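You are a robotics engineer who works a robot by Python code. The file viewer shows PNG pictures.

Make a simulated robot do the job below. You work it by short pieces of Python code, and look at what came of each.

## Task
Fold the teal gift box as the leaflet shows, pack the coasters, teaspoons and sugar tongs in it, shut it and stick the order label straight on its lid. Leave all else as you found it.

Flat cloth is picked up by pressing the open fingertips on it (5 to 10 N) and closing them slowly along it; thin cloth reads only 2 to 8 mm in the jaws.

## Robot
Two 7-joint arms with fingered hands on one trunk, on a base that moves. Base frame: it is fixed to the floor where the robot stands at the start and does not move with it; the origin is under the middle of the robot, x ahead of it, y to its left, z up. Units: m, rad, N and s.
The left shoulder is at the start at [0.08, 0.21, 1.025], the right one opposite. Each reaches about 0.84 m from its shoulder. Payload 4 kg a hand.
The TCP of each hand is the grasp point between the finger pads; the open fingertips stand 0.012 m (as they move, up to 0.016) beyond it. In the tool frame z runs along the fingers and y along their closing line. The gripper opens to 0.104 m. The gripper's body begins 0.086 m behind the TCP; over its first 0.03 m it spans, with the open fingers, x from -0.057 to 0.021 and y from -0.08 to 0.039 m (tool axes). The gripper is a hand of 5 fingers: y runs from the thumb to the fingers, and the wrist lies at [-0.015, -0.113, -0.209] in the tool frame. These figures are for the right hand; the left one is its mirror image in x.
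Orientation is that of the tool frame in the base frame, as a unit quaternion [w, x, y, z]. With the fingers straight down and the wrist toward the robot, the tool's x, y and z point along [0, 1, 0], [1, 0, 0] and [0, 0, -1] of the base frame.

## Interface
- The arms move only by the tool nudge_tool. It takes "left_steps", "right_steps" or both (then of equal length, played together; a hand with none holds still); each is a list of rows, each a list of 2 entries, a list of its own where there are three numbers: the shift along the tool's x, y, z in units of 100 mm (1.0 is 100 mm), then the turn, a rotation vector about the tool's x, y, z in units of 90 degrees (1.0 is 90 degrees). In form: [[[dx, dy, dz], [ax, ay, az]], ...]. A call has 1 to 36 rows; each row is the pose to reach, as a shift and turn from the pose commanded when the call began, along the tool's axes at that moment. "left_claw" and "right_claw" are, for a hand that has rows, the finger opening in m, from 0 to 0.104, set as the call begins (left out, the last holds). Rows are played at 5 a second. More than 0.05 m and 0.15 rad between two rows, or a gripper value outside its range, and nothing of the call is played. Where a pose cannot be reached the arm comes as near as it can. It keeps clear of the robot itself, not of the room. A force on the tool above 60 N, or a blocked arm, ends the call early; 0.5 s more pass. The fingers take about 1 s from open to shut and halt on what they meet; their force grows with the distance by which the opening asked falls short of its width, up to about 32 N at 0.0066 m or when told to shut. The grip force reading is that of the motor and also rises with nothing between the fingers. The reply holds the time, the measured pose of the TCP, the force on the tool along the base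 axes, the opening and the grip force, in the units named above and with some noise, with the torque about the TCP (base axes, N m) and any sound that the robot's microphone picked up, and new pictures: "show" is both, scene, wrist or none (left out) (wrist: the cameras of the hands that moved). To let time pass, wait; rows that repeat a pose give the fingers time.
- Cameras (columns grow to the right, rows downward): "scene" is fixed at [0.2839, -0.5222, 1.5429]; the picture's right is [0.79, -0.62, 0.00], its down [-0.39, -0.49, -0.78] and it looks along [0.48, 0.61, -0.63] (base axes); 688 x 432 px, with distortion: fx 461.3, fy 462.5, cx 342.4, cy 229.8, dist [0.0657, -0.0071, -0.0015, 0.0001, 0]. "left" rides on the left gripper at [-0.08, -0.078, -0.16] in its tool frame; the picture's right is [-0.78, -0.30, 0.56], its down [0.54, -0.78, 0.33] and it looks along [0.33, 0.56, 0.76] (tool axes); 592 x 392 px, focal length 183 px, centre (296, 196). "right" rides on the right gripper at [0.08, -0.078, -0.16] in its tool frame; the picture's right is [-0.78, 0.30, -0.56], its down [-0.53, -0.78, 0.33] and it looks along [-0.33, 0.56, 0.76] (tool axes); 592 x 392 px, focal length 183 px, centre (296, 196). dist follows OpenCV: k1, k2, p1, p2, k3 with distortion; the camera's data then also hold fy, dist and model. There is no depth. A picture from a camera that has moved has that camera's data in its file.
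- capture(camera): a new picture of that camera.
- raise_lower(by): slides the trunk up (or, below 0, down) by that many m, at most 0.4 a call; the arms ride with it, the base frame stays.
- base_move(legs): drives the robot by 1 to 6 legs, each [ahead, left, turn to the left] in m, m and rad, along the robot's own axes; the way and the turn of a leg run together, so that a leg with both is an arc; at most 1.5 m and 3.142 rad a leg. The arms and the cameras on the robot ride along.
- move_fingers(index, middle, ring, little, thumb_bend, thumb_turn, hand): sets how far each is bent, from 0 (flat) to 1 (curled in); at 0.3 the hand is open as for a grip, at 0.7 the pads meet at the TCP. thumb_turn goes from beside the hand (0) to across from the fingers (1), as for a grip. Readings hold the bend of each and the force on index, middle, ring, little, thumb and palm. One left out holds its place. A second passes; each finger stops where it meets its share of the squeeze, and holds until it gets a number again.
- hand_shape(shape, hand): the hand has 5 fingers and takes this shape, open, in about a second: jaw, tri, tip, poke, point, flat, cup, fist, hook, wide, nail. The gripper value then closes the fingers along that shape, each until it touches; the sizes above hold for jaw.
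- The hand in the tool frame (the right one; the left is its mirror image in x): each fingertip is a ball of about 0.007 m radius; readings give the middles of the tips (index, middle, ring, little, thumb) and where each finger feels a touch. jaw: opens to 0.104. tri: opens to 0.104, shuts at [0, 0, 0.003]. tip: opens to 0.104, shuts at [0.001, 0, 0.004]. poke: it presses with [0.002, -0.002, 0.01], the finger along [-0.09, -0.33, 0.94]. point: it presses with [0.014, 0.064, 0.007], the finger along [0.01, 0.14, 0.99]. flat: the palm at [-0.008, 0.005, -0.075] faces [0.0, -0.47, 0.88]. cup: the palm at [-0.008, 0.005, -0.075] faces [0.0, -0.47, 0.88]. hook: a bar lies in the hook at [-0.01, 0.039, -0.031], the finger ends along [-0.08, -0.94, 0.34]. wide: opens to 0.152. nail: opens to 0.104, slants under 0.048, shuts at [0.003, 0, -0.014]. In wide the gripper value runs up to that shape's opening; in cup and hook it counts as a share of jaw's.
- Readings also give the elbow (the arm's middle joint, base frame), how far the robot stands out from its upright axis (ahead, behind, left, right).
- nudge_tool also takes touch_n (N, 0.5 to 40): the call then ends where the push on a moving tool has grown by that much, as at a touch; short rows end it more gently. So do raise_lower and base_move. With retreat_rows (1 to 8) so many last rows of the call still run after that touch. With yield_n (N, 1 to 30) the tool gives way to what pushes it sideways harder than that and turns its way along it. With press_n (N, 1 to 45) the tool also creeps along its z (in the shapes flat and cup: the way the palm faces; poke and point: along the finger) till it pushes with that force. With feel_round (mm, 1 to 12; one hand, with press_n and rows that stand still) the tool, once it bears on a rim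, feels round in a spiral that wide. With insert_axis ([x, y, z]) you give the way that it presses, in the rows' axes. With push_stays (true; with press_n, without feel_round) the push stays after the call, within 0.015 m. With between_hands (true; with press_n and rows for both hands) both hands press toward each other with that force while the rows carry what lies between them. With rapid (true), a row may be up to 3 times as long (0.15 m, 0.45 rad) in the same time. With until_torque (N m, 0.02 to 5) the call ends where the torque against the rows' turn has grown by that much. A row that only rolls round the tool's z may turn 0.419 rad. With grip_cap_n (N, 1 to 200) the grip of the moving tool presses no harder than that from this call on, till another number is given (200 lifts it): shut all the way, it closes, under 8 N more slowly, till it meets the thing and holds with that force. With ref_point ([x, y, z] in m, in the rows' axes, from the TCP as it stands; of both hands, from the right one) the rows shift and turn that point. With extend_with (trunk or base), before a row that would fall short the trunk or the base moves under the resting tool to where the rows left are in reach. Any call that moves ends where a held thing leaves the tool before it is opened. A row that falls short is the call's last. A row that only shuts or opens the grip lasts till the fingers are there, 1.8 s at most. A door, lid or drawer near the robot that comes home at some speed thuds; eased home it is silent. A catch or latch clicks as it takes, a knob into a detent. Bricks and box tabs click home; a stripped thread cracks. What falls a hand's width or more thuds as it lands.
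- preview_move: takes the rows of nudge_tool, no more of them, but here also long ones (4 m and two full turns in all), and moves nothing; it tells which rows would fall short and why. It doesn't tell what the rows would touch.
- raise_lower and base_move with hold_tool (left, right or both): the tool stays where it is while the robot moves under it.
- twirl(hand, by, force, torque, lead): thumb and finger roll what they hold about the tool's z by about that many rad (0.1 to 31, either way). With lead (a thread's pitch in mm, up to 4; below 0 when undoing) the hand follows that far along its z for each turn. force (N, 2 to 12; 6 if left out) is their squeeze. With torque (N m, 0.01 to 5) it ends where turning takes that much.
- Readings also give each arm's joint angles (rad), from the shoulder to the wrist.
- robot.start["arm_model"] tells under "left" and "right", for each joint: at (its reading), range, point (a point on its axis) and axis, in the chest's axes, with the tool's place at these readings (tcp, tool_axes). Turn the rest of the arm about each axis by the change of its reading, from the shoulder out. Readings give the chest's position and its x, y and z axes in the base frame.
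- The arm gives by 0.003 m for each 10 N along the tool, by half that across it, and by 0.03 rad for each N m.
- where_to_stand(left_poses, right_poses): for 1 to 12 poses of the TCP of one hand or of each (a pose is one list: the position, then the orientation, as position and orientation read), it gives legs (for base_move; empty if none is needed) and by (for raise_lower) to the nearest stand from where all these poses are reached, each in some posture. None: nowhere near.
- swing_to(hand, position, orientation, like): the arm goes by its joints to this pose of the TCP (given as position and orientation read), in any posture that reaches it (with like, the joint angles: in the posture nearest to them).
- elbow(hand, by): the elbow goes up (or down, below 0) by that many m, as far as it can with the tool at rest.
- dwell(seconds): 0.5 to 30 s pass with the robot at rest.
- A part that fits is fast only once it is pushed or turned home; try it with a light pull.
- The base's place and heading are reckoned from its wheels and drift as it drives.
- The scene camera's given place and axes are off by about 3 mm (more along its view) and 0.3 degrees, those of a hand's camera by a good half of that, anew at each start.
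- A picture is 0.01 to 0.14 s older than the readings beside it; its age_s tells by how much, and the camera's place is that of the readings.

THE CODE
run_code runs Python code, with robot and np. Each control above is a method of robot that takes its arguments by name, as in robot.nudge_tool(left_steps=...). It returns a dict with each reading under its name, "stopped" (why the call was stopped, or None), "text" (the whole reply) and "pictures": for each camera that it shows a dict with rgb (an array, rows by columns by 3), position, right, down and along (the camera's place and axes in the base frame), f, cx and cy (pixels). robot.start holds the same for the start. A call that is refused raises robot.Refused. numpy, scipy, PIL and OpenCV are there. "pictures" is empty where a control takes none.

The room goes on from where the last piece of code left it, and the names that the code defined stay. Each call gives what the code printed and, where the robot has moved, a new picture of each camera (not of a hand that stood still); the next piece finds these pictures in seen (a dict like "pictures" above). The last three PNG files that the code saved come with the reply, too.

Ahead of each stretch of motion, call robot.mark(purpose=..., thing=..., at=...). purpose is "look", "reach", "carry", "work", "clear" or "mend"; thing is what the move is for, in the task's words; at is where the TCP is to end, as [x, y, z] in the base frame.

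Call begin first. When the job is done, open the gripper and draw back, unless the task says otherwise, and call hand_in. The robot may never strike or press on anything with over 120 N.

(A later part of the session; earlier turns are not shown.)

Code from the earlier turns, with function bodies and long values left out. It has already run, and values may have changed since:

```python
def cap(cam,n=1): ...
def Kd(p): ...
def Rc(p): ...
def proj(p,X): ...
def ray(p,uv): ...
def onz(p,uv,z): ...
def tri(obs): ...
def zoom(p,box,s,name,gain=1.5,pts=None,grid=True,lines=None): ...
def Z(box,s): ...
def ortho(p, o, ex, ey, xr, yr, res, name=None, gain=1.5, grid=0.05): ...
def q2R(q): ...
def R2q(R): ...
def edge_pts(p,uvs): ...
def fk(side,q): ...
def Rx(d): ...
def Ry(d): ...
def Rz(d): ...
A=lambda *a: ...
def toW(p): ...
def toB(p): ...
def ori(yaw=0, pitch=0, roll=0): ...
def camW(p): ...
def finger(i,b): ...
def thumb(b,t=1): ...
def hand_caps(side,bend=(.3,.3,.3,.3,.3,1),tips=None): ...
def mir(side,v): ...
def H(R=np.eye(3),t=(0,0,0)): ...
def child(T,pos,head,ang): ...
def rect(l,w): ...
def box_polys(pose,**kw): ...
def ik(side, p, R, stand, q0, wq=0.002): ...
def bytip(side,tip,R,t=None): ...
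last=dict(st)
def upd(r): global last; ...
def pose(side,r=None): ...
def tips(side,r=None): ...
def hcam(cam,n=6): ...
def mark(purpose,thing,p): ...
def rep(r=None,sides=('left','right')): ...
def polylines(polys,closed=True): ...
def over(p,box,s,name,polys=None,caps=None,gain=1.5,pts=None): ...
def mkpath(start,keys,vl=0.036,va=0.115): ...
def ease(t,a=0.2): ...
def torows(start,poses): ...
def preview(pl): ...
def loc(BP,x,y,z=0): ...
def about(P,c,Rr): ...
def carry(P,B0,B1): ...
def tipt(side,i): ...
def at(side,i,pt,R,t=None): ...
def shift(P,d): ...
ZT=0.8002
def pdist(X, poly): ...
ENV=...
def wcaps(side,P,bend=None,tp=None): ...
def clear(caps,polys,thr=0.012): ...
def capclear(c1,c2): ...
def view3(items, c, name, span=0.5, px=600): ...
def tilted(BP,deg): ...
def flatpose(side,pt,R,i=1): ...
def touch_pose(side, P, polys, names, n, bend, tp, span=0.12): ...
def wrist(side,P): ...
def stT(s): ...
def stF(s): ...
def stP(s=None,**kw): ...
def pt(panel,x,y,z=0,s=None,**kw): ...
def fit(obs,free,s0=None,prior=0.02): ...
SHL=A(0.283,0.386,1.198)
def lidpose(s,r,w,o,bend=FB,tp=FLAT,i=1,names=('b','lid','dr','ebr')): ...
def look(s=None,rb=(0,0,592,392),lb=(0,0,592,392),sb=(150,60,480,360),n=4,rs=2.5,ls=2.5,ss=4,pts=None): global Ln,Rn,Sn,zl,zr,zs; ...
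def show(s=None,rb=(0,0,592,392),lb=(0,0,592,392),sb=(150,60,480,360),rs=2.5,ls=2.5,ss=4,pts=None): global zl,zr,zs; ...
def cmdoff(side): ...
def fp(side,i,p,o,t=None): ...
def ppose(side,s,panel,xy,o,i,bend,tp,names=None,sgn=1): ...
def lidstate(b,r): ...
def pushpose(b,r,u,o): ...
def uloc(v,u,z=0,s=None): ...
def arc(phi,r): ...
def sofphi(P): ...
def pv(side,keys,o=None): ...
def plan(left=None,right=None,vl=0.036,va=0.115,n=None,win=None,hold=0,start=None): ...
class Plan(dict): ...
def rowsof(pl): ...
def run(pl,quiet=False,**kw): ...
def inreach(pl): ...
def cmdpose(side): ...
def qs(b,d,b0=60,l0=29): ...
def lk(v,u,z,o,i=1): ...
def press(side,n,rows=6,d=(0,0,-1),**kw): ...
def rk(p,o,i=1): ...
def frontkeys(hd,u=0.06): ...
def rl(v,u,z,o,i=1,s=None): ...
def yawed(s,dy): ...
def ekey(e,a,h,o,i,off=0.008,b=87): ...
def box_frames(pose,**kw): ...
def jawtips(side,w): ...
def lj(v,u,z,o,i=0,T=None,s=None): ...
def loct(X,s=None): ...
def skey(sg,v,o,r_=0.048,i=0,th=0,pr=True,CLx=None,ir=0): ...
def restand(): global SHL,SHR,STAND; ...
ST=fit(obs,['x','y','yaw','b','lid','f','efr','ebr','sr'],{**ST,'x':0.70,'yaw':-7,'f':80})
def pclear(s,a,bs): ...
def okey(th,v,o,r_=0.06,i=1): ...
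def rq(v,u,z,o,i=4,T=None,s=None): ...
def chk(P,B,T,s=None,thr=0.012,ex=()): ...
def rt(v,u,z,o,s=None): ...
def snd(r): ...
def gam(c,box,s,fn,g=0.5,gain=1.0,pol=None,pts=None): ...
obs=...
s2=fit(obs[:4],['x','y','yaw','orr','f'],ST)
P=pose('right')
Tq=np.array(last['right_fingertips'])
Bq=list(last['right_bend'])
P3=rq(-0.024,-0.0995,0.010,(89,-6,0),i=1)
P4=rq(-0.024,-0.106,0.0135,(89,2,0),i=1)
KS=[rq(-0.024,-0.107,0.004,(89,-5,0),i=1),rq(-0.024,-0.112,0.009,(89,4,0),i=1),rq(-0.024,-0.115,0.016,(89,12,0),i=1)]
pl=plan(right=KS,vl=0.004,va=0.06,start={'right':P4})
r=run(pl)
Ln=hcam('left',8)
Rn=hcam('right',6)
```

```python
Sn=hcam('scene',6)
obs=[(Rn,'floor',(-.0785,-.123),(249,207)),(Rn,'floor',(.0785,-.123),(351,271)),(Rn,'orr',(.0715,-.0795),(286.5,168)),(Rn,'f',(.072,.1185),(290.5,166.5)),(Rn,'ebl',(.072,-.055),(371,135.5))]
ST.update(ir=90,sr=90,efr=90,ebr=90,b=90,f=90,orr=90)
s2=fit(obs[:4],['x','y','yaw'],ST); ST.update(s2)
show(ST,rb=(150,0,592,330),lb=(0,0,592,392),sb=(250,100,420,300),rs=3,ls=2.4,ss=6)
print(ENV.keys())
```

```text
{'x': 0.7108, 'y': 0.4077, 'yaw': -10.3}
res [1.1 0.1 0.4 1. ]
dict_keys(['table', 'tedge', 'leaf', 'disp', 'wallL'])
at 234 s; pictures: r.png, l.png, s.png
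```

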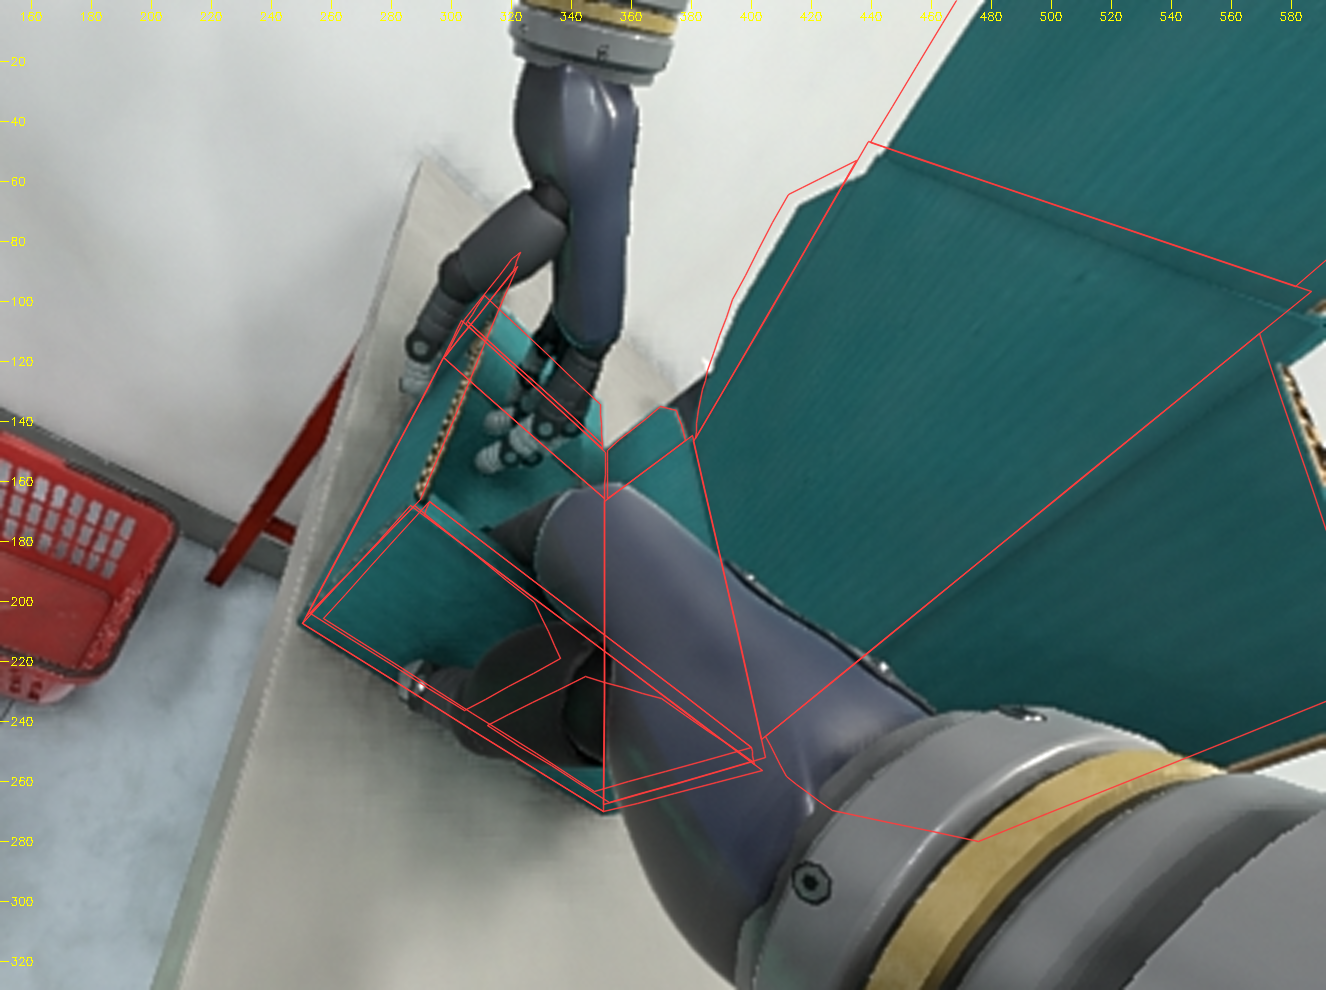

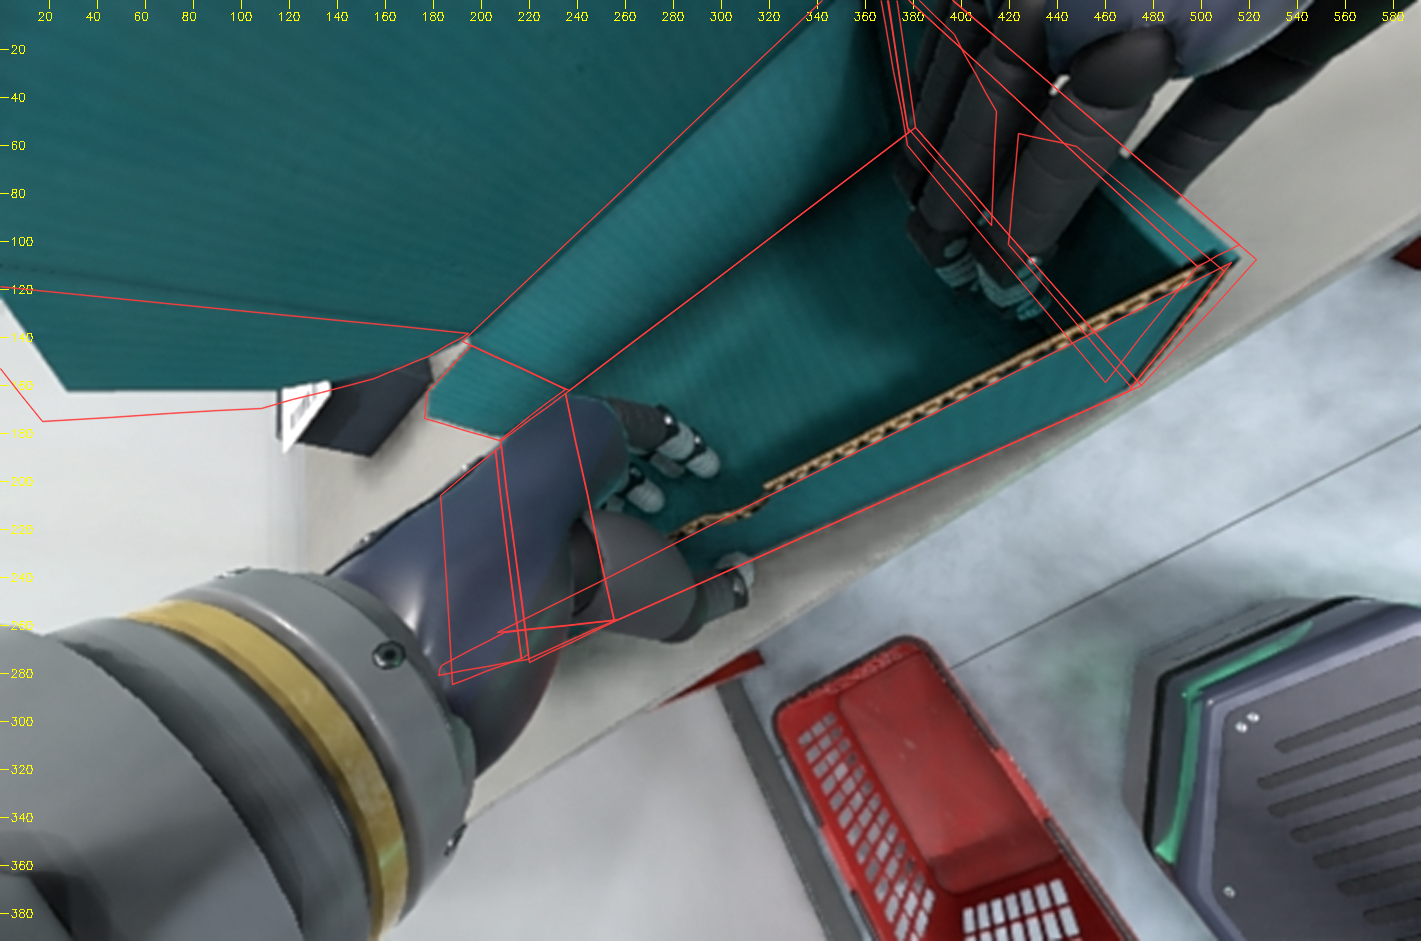

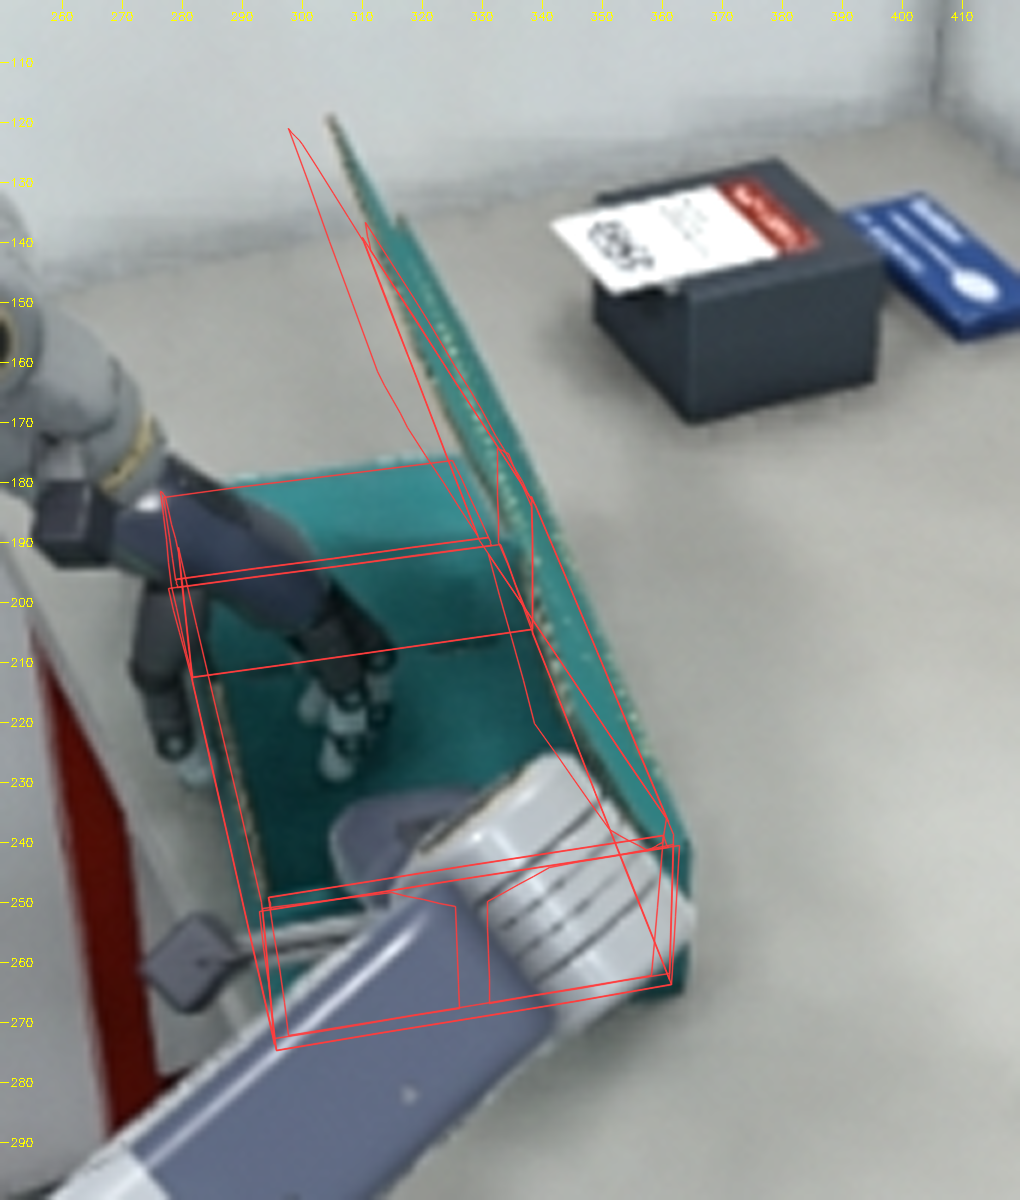

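```python
ST.update(lid=24,x=0.7115)
def chkL(P,B,T,s=None,thr=0.012,ex=()):
    C=wcaps('left',P,B,T); return clear(C,{**{k:v for k,v in stP(s).items() if k not in ex},**ENV},thr)
T7,B7=jawtips('left',0.07); CR=wcaps('right',pose('right'))
def lidkey(a,p,r_=0.125,y=0.012,hd=-8):
    s={**ST,'lid':a}; P,who,xy=ppose('left',s,'lid',(r_,y),(hd,p,0),1,B7,T7,sgn=-1)
    print(a,who,xy,loct(P[0]+P[1]@T7[1]),round(np.linalg.norm(wrist('left',P)-SHL),3),chkL(P,B7,T7,s,0.012),capclear(wcaps('left',P,B7,T7),CR)); return P
KL=[lj(-0.012,0.05,0.06,(-2,-6,0),1,T7),lj(-0.025,0.035,0.125,(-6,25,0),1,T7),lidkey(24,52,0.112),lidkey(0,50),lidkey(-25,40),lidkey(-50,22),lidkey(-72,7)]
KB=[lidkey(-45,15,y=0.03),lj(0.085,0.07,0.215,(-2,22,0),1,T7),lj(0.0,0.12,0.20,(5,20,0),1,T7)]
cL=cmdpose('left'); print(loct(cL[0]),loct(pose('left')[0]))
pl=plan(left=KL,start={'left':cL}); print(len(pl['left']),inreach(pl))
for P in pl['left'][:12]: print(loct(P[0]+P[1]@T7[1]),chkL(P,B7,T7,ST,0.008),capclear(wcaps('left',P,B7,T7),CR))
print({k:np.round(v,3).tolist() for k,v in stP(lid=-72).items() if k in('tuck','dl','dr')})
```

```text
24 f2/lid [0.115 0.029] [0.025 0.012 0.174] 0.369 {'f2/lid': 0, 'f1/lid': 1, 'f0/lid': 4, 'f3/lid': 7} (np.float64(0.105), 'th/palm')
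0 f1/lid [0.125 0.012] [0.071 0.012 0.2  ] 0.384 {'f1/lid': 0, 'f2/lid': 0, 'f0/lid': 3, 'f3/lid': 12} (np.float64(0.112), 'th/palm')
-25 f1/lid [0.125 0.012] [0.124 0.012 0.192] 0.418 {'f1/lid': 0, 'f2/lid': 1, 'f0/lid': 3} (np.float64(0.123), 'th/palm')
-50 f1/lid [0.125 0.012] [0.169 0.012 0.161] 0.472 {'f1/lid': 0, 'f2/lid': 2, 'f0/lid': 2} (np.float64(0.136), 'th/palm')
-72 f1/lid [0.125 0.012] [0.194 0.012 0.121] 0.532 {'f1/lid': 0, 'f0/lid': 1, 'f2/lid': 3} (np.float64(0.145), 'th/palm')
-45 f1/lid [0.125 0.03 ] [0.161 0.03  0.169] 0.482 {'f1/lid': 0, 'f2/lid': 1, 'f0/lid': 2} (np.float64(0.151), 'th/palm')
[-0.08   0.038  0.011] [-0.075  0.038  0.022]
24 True
[-0.039  0.054  0.002] {'f1/floor': -6, 'f0/floor': -5, 'f1/table': -5, 'f0/table': -4, 'f2/floor': -2, 'f2/table': -1} (np.float64(0.106), 'cam/palm')
[-0.032  0.053  0.015] {'f1/floor': 7, 'th/f': 7, 'f0/floor': 7, 'f1/table': 8} (np.float64(0.114), 'cam/palm')
[-0.022  0.053  0.035] {} (np.float64(0.123), 'palm/palm')
[-0.013  0.051  0.057] {} (np.float64(0.125), 'palm/palm')
[-0.012  0.048  0.074] {} (np.float64(0.125), 'f0/palm')
[-0.015  0.045  0.088] {} (np.float64(0.123), 'f0/palm')
[-0.018  0.042  0.101] {} (np.float64(0.121), 'f0/palm')
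[-0.022  0.039  0.112] {} (np.float64(0.119), 'f0/palm')
[-0.025  0.035  0.123] {} (np.float64(0.117), 'f0/palm')
[-0.022  0.031  0.135] {} (np.float64(0.115), 'f0/palm')
[-0.013  0.025  0.146] {} (np.float64(0.112), 'f0/palm')
[0.002 0.018 0.157] {} (np.float64(0.112), 'f0/palm')
{'dl': [[0.81, 0.503, 0.876], [0.823, 0.522, 0.88], [0.843, 0.539, 0.886], [0.883, 0.555, 0.899], [0.936, 0.546, 0.916], [0.946, 0.478, 0.922]], 'dr': [[0.77, 0.284, 0.876], [0.774, 0.261, 0.883], [0.787, 0.239, 0.891], [0.817, 0.21, 0.906], [0.87, 0.201, 0.924], [0.907, 0.259, 0.922]], 'tuck': [[0.914, 0.261, 0.924], [0.961, 0.254, 0.939], [0.978, 0.265, 0.943], [1.011, 0.446, 0.943], [0.999, 0.463, 0.939], [0.952, 0.473, 0.924]]}
at 234 s; pictures: scene
```

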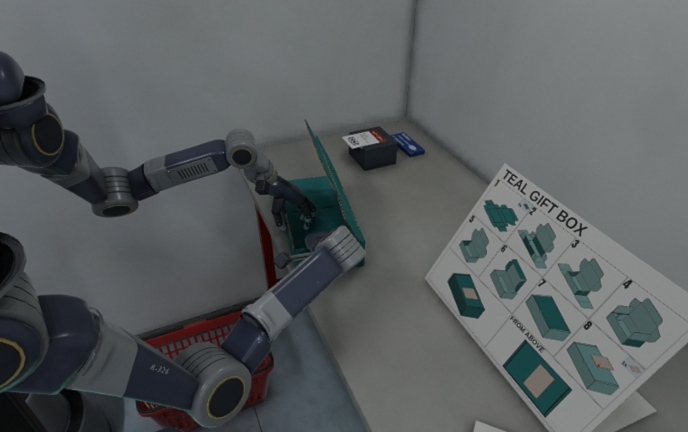

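```python
import io,contextlib
with contextlib.redirect_stdout(io.StringIO()):
    KL=[lj(-0.012,0.05,0.06,(-2,-6,0),1,T7),lj(-0.025,0.025,0.125,(-6,25,0),1,T7)]+[lidkey(a,p,r_,-0.012) for a,p,r_ in [(24,52,.112),(0,50,.125),(-25,40,.125),(-50,22,.125),(-72,7,.125)]]
    KB=[lidkey(-45,15,y=0.01),lj(0.085,0.05,0.215,(-2,22,0),1,T7),lj(0.0,0.10,0.20,(5,20,0),1,T7)]
cR=KS[-1]; PRh=(pose('right')[0]+A(0,0.0,-0.0085),cR[1])
pl=plan(left=KL,start={'left':cL}); N=len(pl['left'])
pl['right']=plan(right=[PRh],n=3,start={'right':cR})['right']+[PRh]*(N-3); pl.start['right']=cR
assert inreach(pl); mark('work','lid of the teal gift box',KL[-1][0])
r=run(pl,left_claw=0.07); snd(r)
if r['stopped'] is None:
    Sq=hcam('scene',2)
    mark('clear','lid of the teal gift box',KB[-1][0]); pl=plan(left=KB); assert inreach(pl); r=run(pl); rep(r,['right'])
look({**ST,'lid':-5},rb=(150,0,592,330),lb=(0,0,592,392),sb=(250,80,450,300),rs=3,ls=2.4,ss=5.5)
```

```text
t 239.1 stopped: None []
left p [0.8566 0.3638 0.9197] F [-0.5 -0.5  2.6] ff [0.0, 2.2, 0.0, 0.0, 0.0, 0.0] bend [0.43, 0.43, 0.43, 0.44, 0.43, 0.99] w 0.0691 q [ 0.41  1.11 -0.88  0.88  0.85 -0.96 -0.1 ]
right p [0.6591 0.2857 0.8178] F [1.2 2.7 8.1] ff [15.5, 12.0, 3.6, 1.8, 29.8, 0.0] bend [0.6, 0.61, 0.62, 0.61, 0.7, 1.0] w 0.0129 q [-0.21  0.68 -0.29  1.01  0.91 -1.18 -1.05]
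["left joints allow a turn about the tool's z of: [0.698, -1.571]", "right joints allow a turn about the tool's z of: [2.967, -0.873]"]
 err left [-0.5  0.  -0.2] mm [-0.2 -0.2 -0. ] rows 24
 err right [3.  2.1 7. ] mm [0.2 0.6 0.1] rows 24
sounds: []
t 241.4 stopped: None []
left p [0.6883 0.4984 0.9899] F [0.4 0.4 0.3] ff [0.0, 0.0, 0.0, 0.0, 0.0, 0.1] bend [0.43, 0.43, 0.43, 0.44, 0.43, 0.99] w 0.0691 q [ 1.12  0.72 -0.9   1.82  0.7  -1.21 -0.01]
["left joints allow a turn about the tool's z of: [3.142, -1.571]"]
 err left [ 0.5 -0.5  0.3] mm [0.1 0.5 0. ] rows 9
t 241.4 stopped: None []
right p [0.6589 0.2851 0.8177] F [ 0.6 -0.2  9.2] ff [12.7, 12.1, 3.7, 0.4, 28.4, 0.0] bend [0.6, 0.61, 0.62, 0.61, 0.7, 1.0] w 0.0129 q [-0.21  0.67 -0.29  1.01  0.92 -1.18 -1.06]
["left joints allow a turn about the tool's z of: [3.142, -1.571]"]
at 241 s; pictures: scene, left, r.png, l.png, s.png
```

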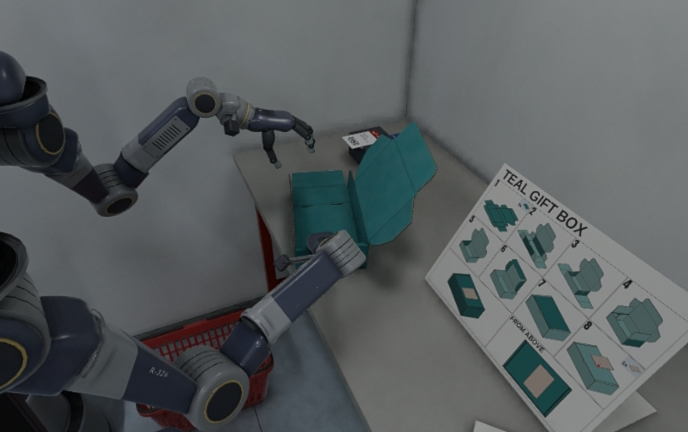

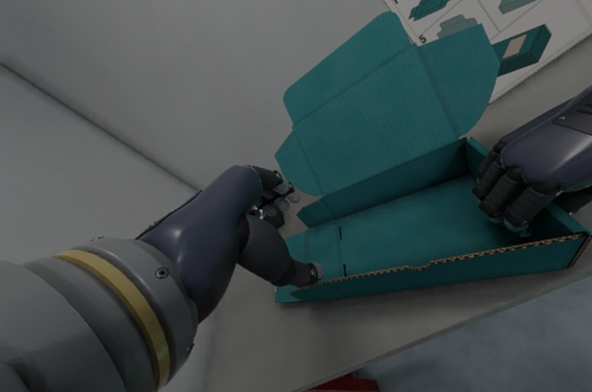

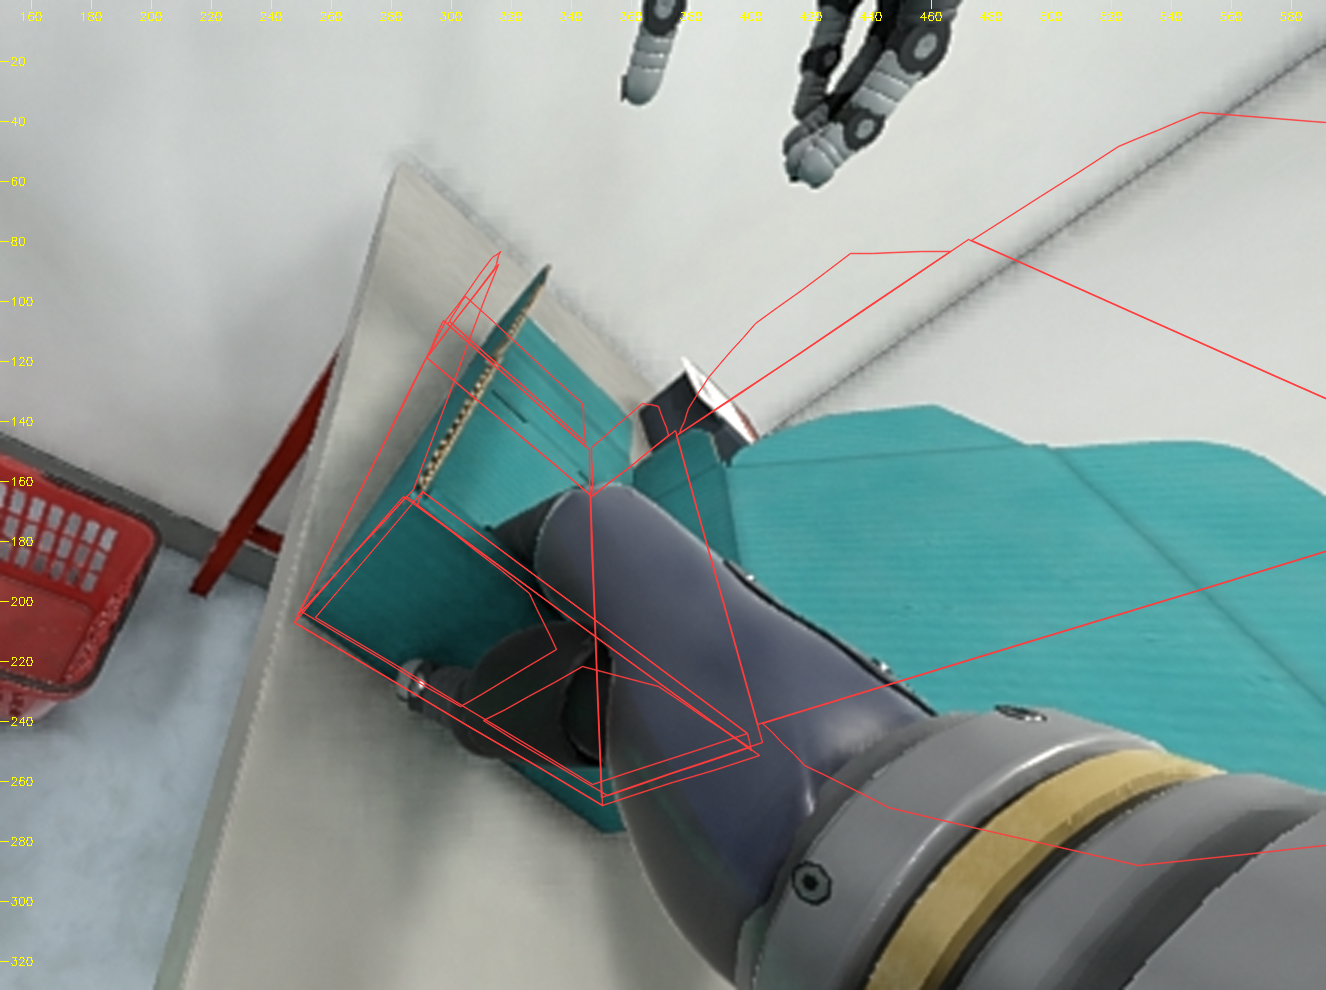

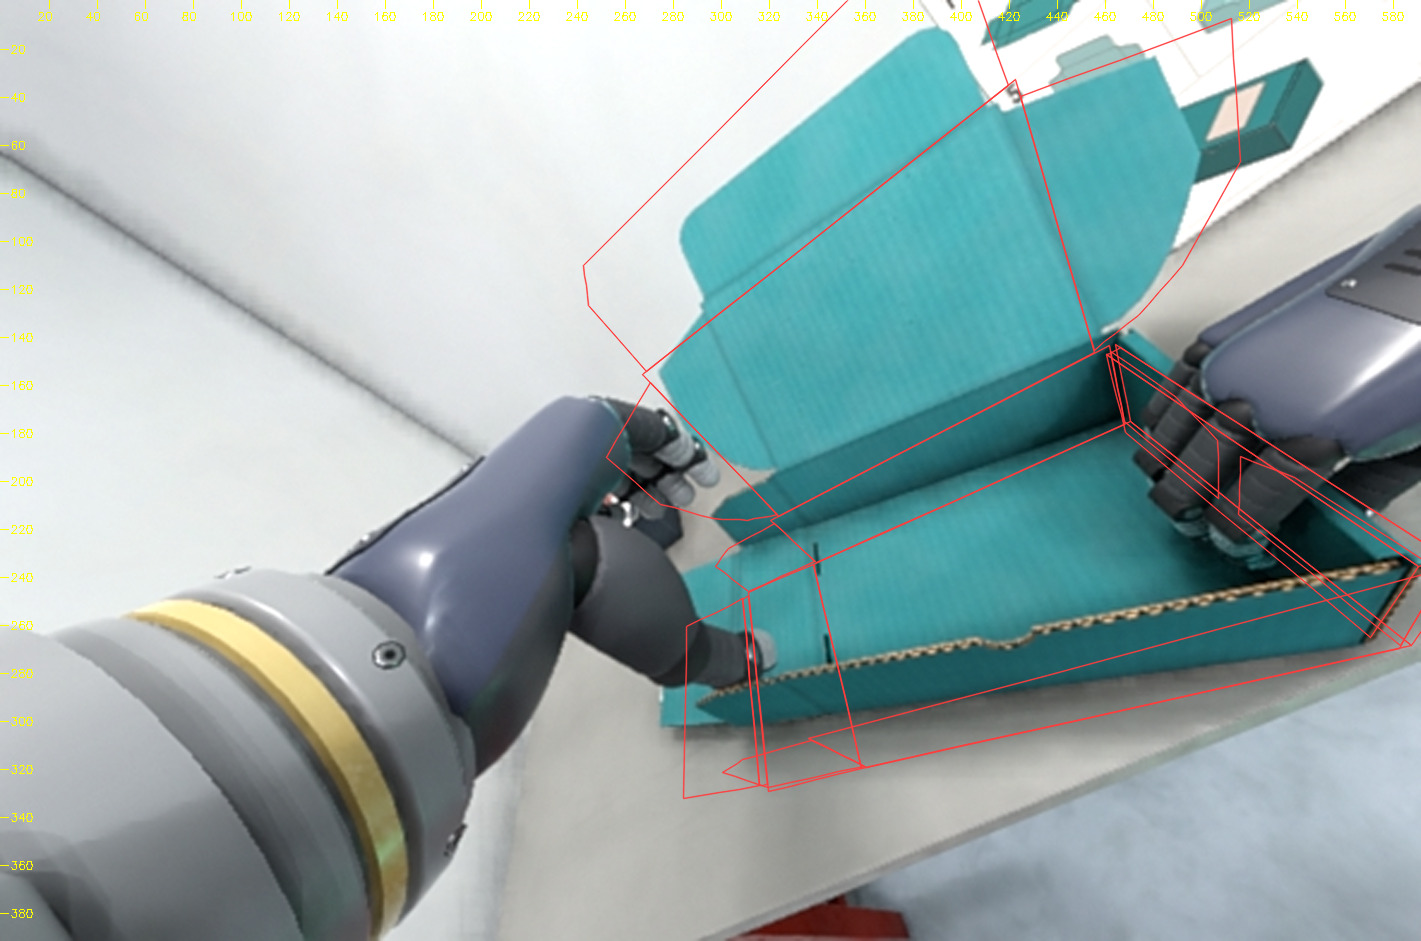

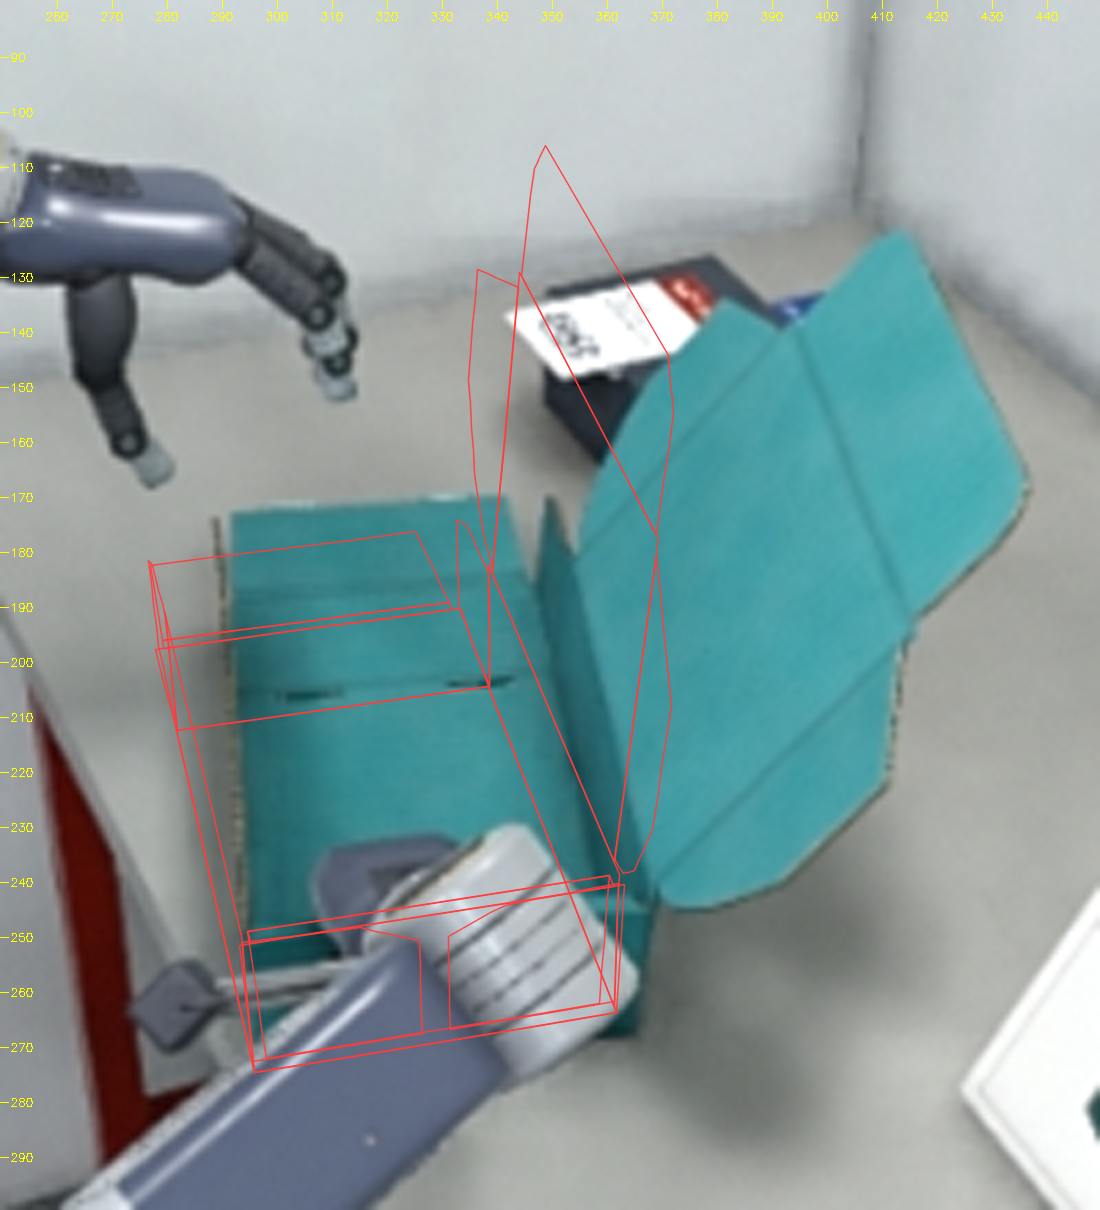

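```python
obs=[(Rn,'floor',(-.0785,-.123),(250,206.5)),(Rn,'floor',(.0785,-.123),(352,277)),(Rn,'orr',(.0715,-.0795),(285,165)),(Rn,'lid',(.155,.111),(498,148)),(Rn,'dl',(.065,-.125),(461,134.5)),(Rn,'lid',(0,.111),(394,154.5)),
(Sn,'il',(.071,.072),(291.5,173)),(Sn,'il',(.071,-.072),(341.7,169.7)),(Sn,'lid',(.155,-.111),(416,193)),(Sn,'lid',(.155,.111),(393,139)),(Sn,'dr',(.065,.125),(411,222.5)),(Sn,'dl',(.065,-.125),(381,133.5)),(Sn,'floor',(.0785,-.123),(365.5,267.5)),(Sn,'floor',(.041,.1155),(337.5,203.7)),(Sn,'floor',(-.041,.1155),(306,206))]
s2=fit(obs,['x','y','yaw','lid','roll','tilt','dz','dl','dr'],{**ST,'lid':-35,'yaw':-17,'x':0.725})
show(s2,rb=(150,0,592,330),lb=(200,0,592,392),sb=(250,80,450,300),rs=3,ls=3,ss=5.5)
```

```text
{'x': 0.728, 'y': 0.4021, 'yaw': -16.7, 'lid': -42.4, 'roll': 2.7, 'tilt': 2.3, 'dz': 0.0019, 'dl': -1.6, 'dr': 1.9}
res [1.6 1.2 1.  1.3 0.5 3.1 1.2 0.6 2.6 0.4 1.4 1.6 1.6 0.8 0.6]
at 241 s; pictures: r.png, l.png, s.png
```

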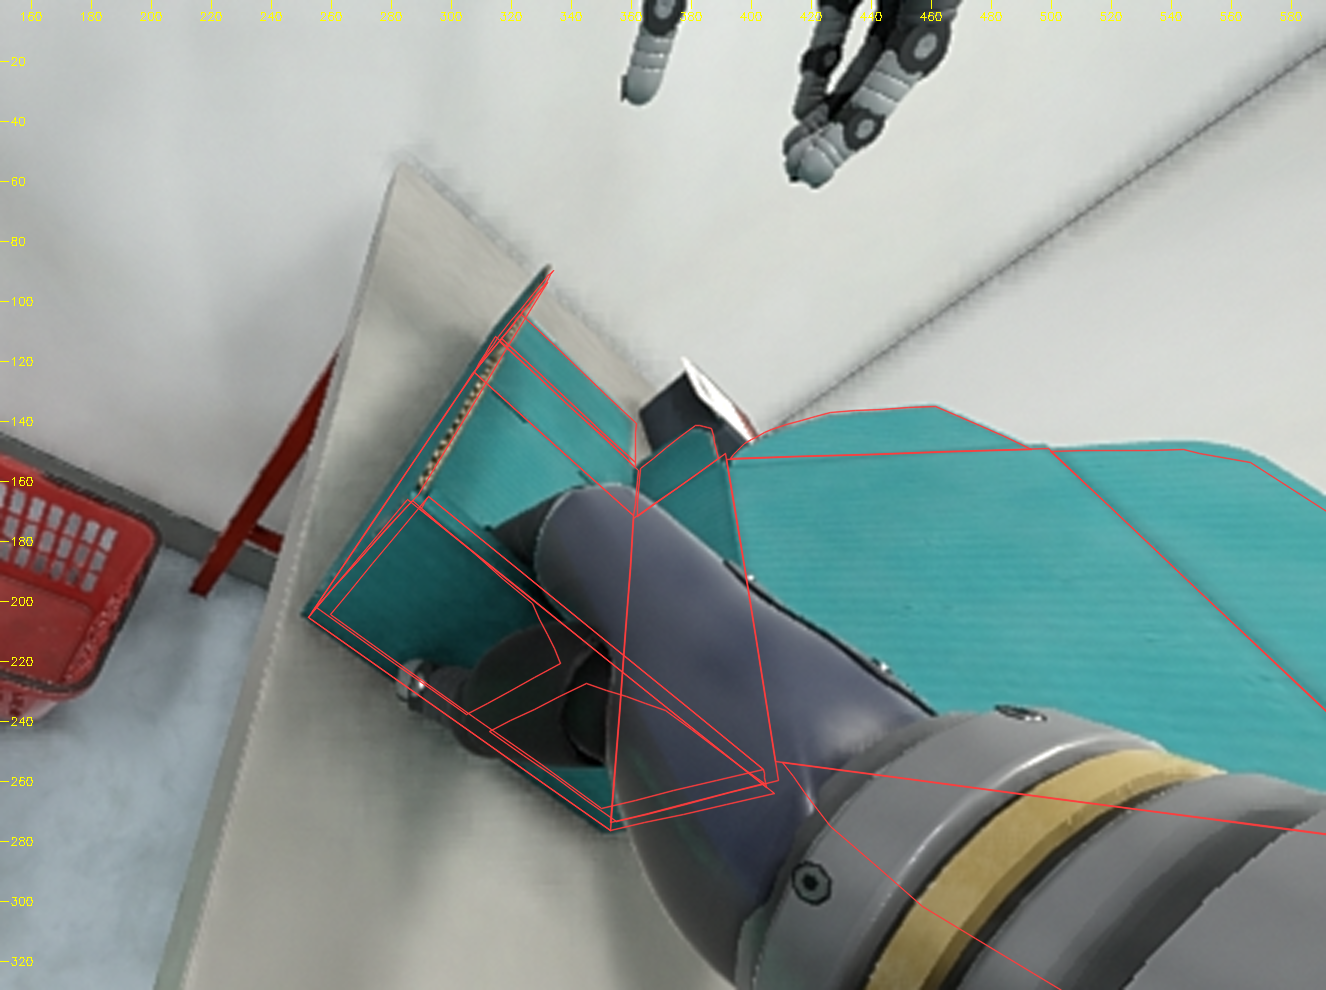

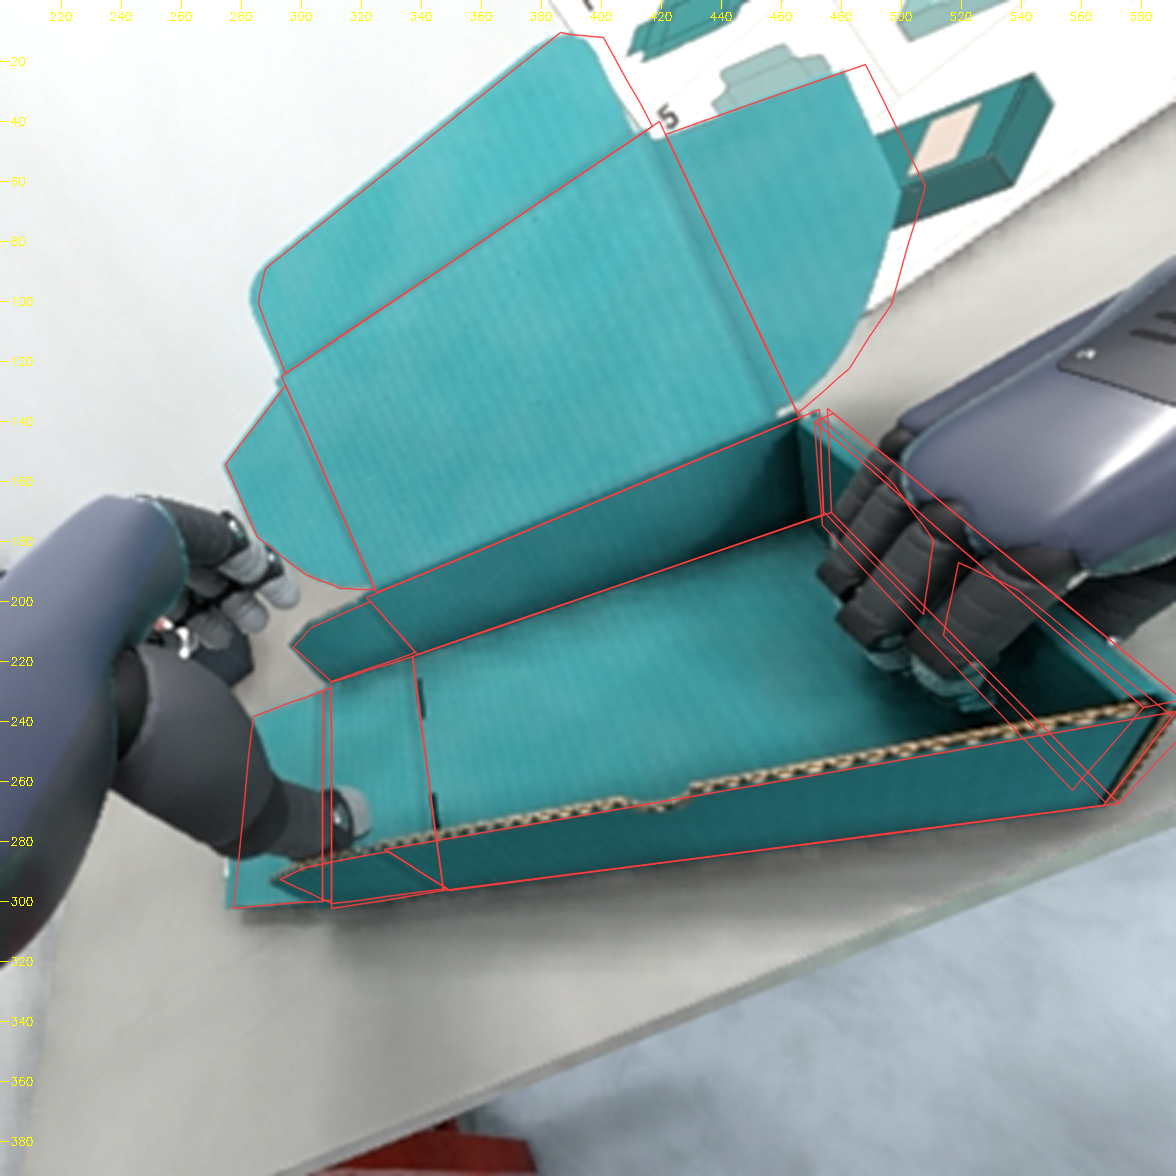

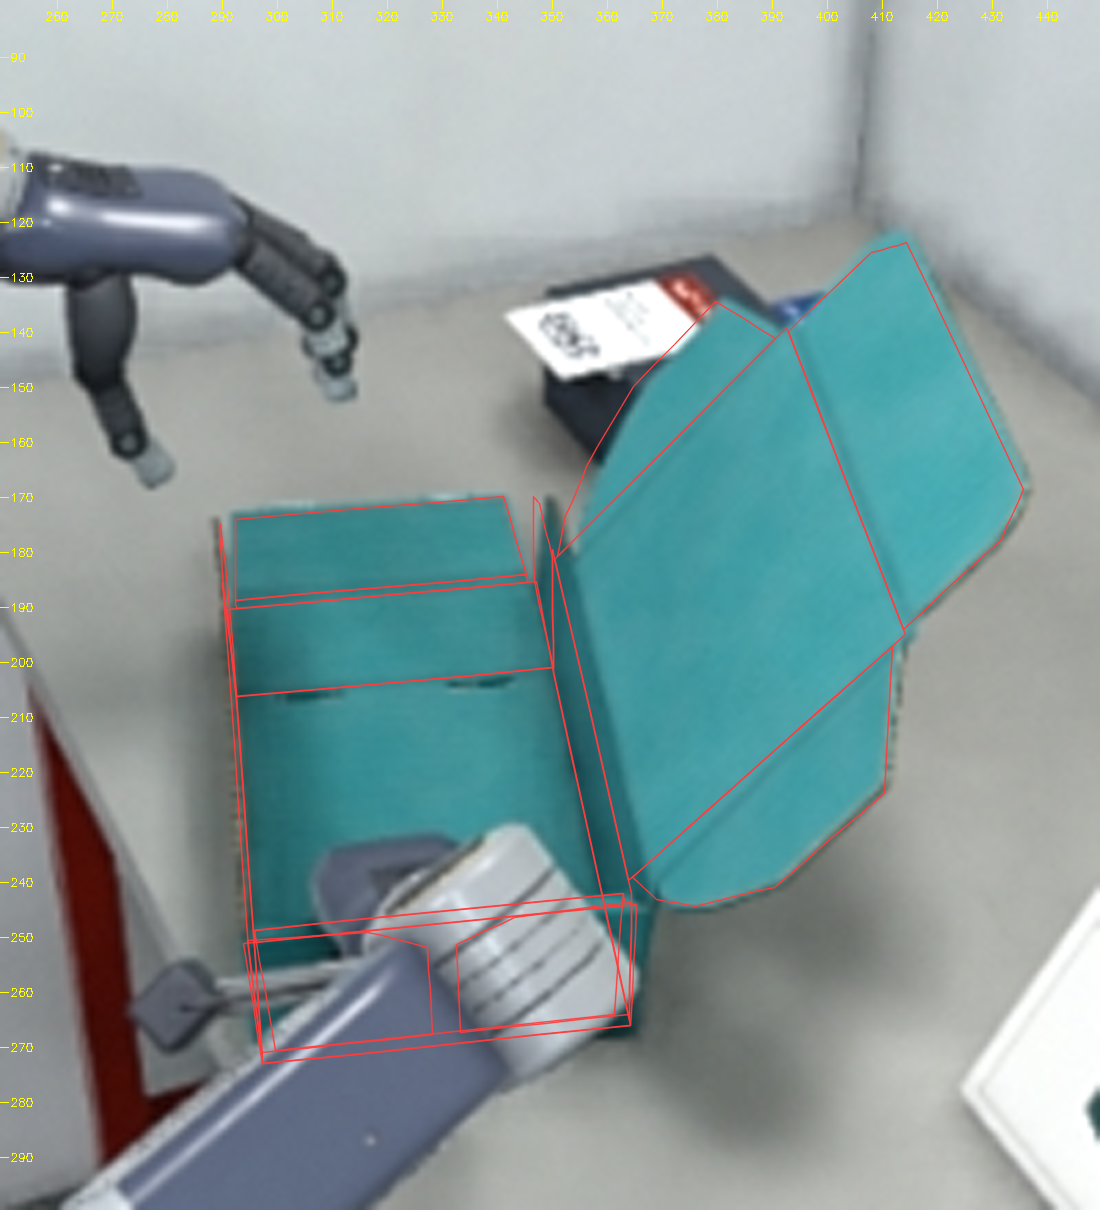

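```python
ST.update(s2); ST.update(dl=0,dr=4)
T104,B104=jawtips('left',0.104); T56,B56=jawtips('left',0.056)
TqL=T104.copy(); TqL[4]=jawtips('left',0)[0][4]; BqL=[.3,.3,.3,.3,.7,1]
T30,B30=jawtips('right',0.03)
def lq(v,u,z,o,i=4,T=None,s=None):
    s=s or ST; return at('left',i,uloc(v,u,z,s),ori(o[0]+s['yaw'],o[1],o[2]),(TqL if T is None else T)[i])
def Lkeys(s):
    ears=[lq(-0.10,0.16,0.10,(28,0,-20),4,T104,s),lq(-0.026,0.135,0.046,(18,0,-25),4,T104,s),rt(0,0.082,0.048,(0,0,-15),s)]
    fl=[lq(-0.06,0.25,-0.012,(-25,70,0),0,s=s),lq(-0.05,0.215,0.085,(-55,65,0),0,s=s),lq(-0.042,0.131,0.115,(-80,57,0),0,s=s),lq(-0.04,0.133,0.045,(-85,34,0),s=s),lq(-0.04,0.131,0.03,(-88,3,0),s=s),lq(-0.04,0.131,0.014,(-88,-5,0),s=s)]
    return ears,fl
def Rkeys(s):
    Tb=stT(s)@np.linalg.inv(stT(ST)); P=pose('right'); end=(Tb[:3,:3]@P[0]+Tb[:3,3],Tb[:3,:3]@P[1])
    return [end,shift(end,A(0,0,0.09)),rq(0.0,0.16,0.09,(80,-8,0),1,T30,s),rq(0.0,0.10,0.009,(80,-8,0),1,T30,s),rq(-0.01,-0.03,0.009,(60,-8,0),1,T30,s)]
for yc,yw in [(0.10,0),(0.10,4),(0.15,0),(0.15,4),(0.15,10),(0.20,4),(0.20,10)]:
    s={**ST,'x':0.657+0.25*np.sin(np.radians(yw)),'y':yc,'yaw':yw,'roll':0,'tilt':0,'dz':0}
    e,f=Lkeys(s); print(yc,yw,round(s['x'],3),'\n L',pv('left',e+f)[:420],'\n R',pv('right',Rkeys(s))[:420])
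```

```text
0.1 0 0.657 
 L left hand would fall short: row 3 (row 3: the arm would meet the other arm; short by 0.008 m and 0.035 rad; another posture of the arm reaches the last pose; with extend_with the robot looks for a place from which the rows are in reach) 
 R every row is in reach
0.1 4 0.674 
 L left hand would fall short: row 3 (row 3: the arm would meet the other arm; short by 0.012 m and 0.052 rad; another posture of the arm reaches the last pose; with extend_with the robot looks for a place from which the rows are in reach) 
 R every row is in reach
0.15 0 0.657 
 L every row is in reach 
 R every row is in reach
0.15 4 0.674 
 L every row is in reach 
 R every row is in reach
0.15 10 0.7 
 L every row is in reach 
 R every row is in reach
0.2 4 0.674 
 L every row is in reach 
 R every row is in reach
0.2 10 0.7 
 L every row is in reach 
 R every row is in reach
at 241 s; pictures: scene
```

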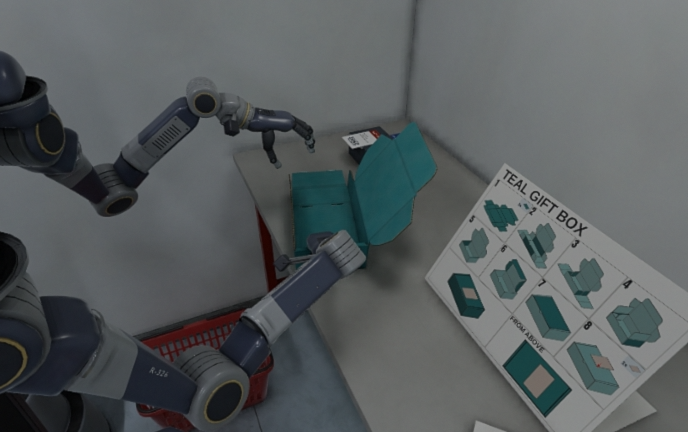

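```python
SN={**ST,'x':0.684,'y':0.16,'yaw':6,'roll':0,'tilt':0,'dz':0}
PRe=Rkeys(SN)[0]; P0=pose('right'); print(np.round(PRe[0],4),np.round(P0[0],4))
PRe=(A(PRe[0][0],PRe[0][1],P0[0][2]-0.002),PRe[1])
E0=lq(-0.105,0.17,0.115,(28,3,-18),4,T104,SN)
pl=plan(left=[E0],right=[PRe],start={'right':PRh},vl=0.022,va=0.06,win={'left':(0.2,1)}); print(len(pl['left'])); assert inreach(pl)
mark('carry','teal gift box',PRe[0])
r=run(pl,left_claw=0.104); snd(r)
look(SN,rb=(150,0,592,330),lb=(150,0,592,392),sb=(270,110,520,400),rs=3,ls=3,ss=4.5)
```

```text
[0.6658 0.0264 0.8194] [0.6589 0.2851 0.8177]
20
t 246.4 stopped: None []
left p [0.6112 0.3538 0.9223] F [ 0.   0.3 -0.5] ff [0.0, 0.0, 0.0, 0.1, 0.1, 0.0] bend [0.3, 0.3, 0.3, 0.32, 0.34, 0.97] w 0.1047 q [ 0.77  0.35 -1.04  2.08 -0.09 -1.61  1.03]
right p [0.668  0.0272 0.8185] F [-0.   0.8  3.9] ff [14.8, 11.1, 1.5, 0.0, 25.8, 0.0] bend [0.59, 0.62, 0.64, 0.61, 0.7, 1.0] w 0.0122 q [ 0.25  0.89 -0.27  0.67  1.   -1.8  -1.77]
["left joints allow a turn about the tool's z of: [4.363, -0.524]", "right joints allow a turn about the tool's z of: [4.363, -0.524]"]
 err left [0.7 1.  2.2] mm [-0.1  0.  -0. ] rows 20
 err right [2.3 0.8 2.8] mm [0.8 0.7 0.1] rows 20
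sounds: []
at 246 s; pictures: scene, right, left, r.png, l.png, s.png
```

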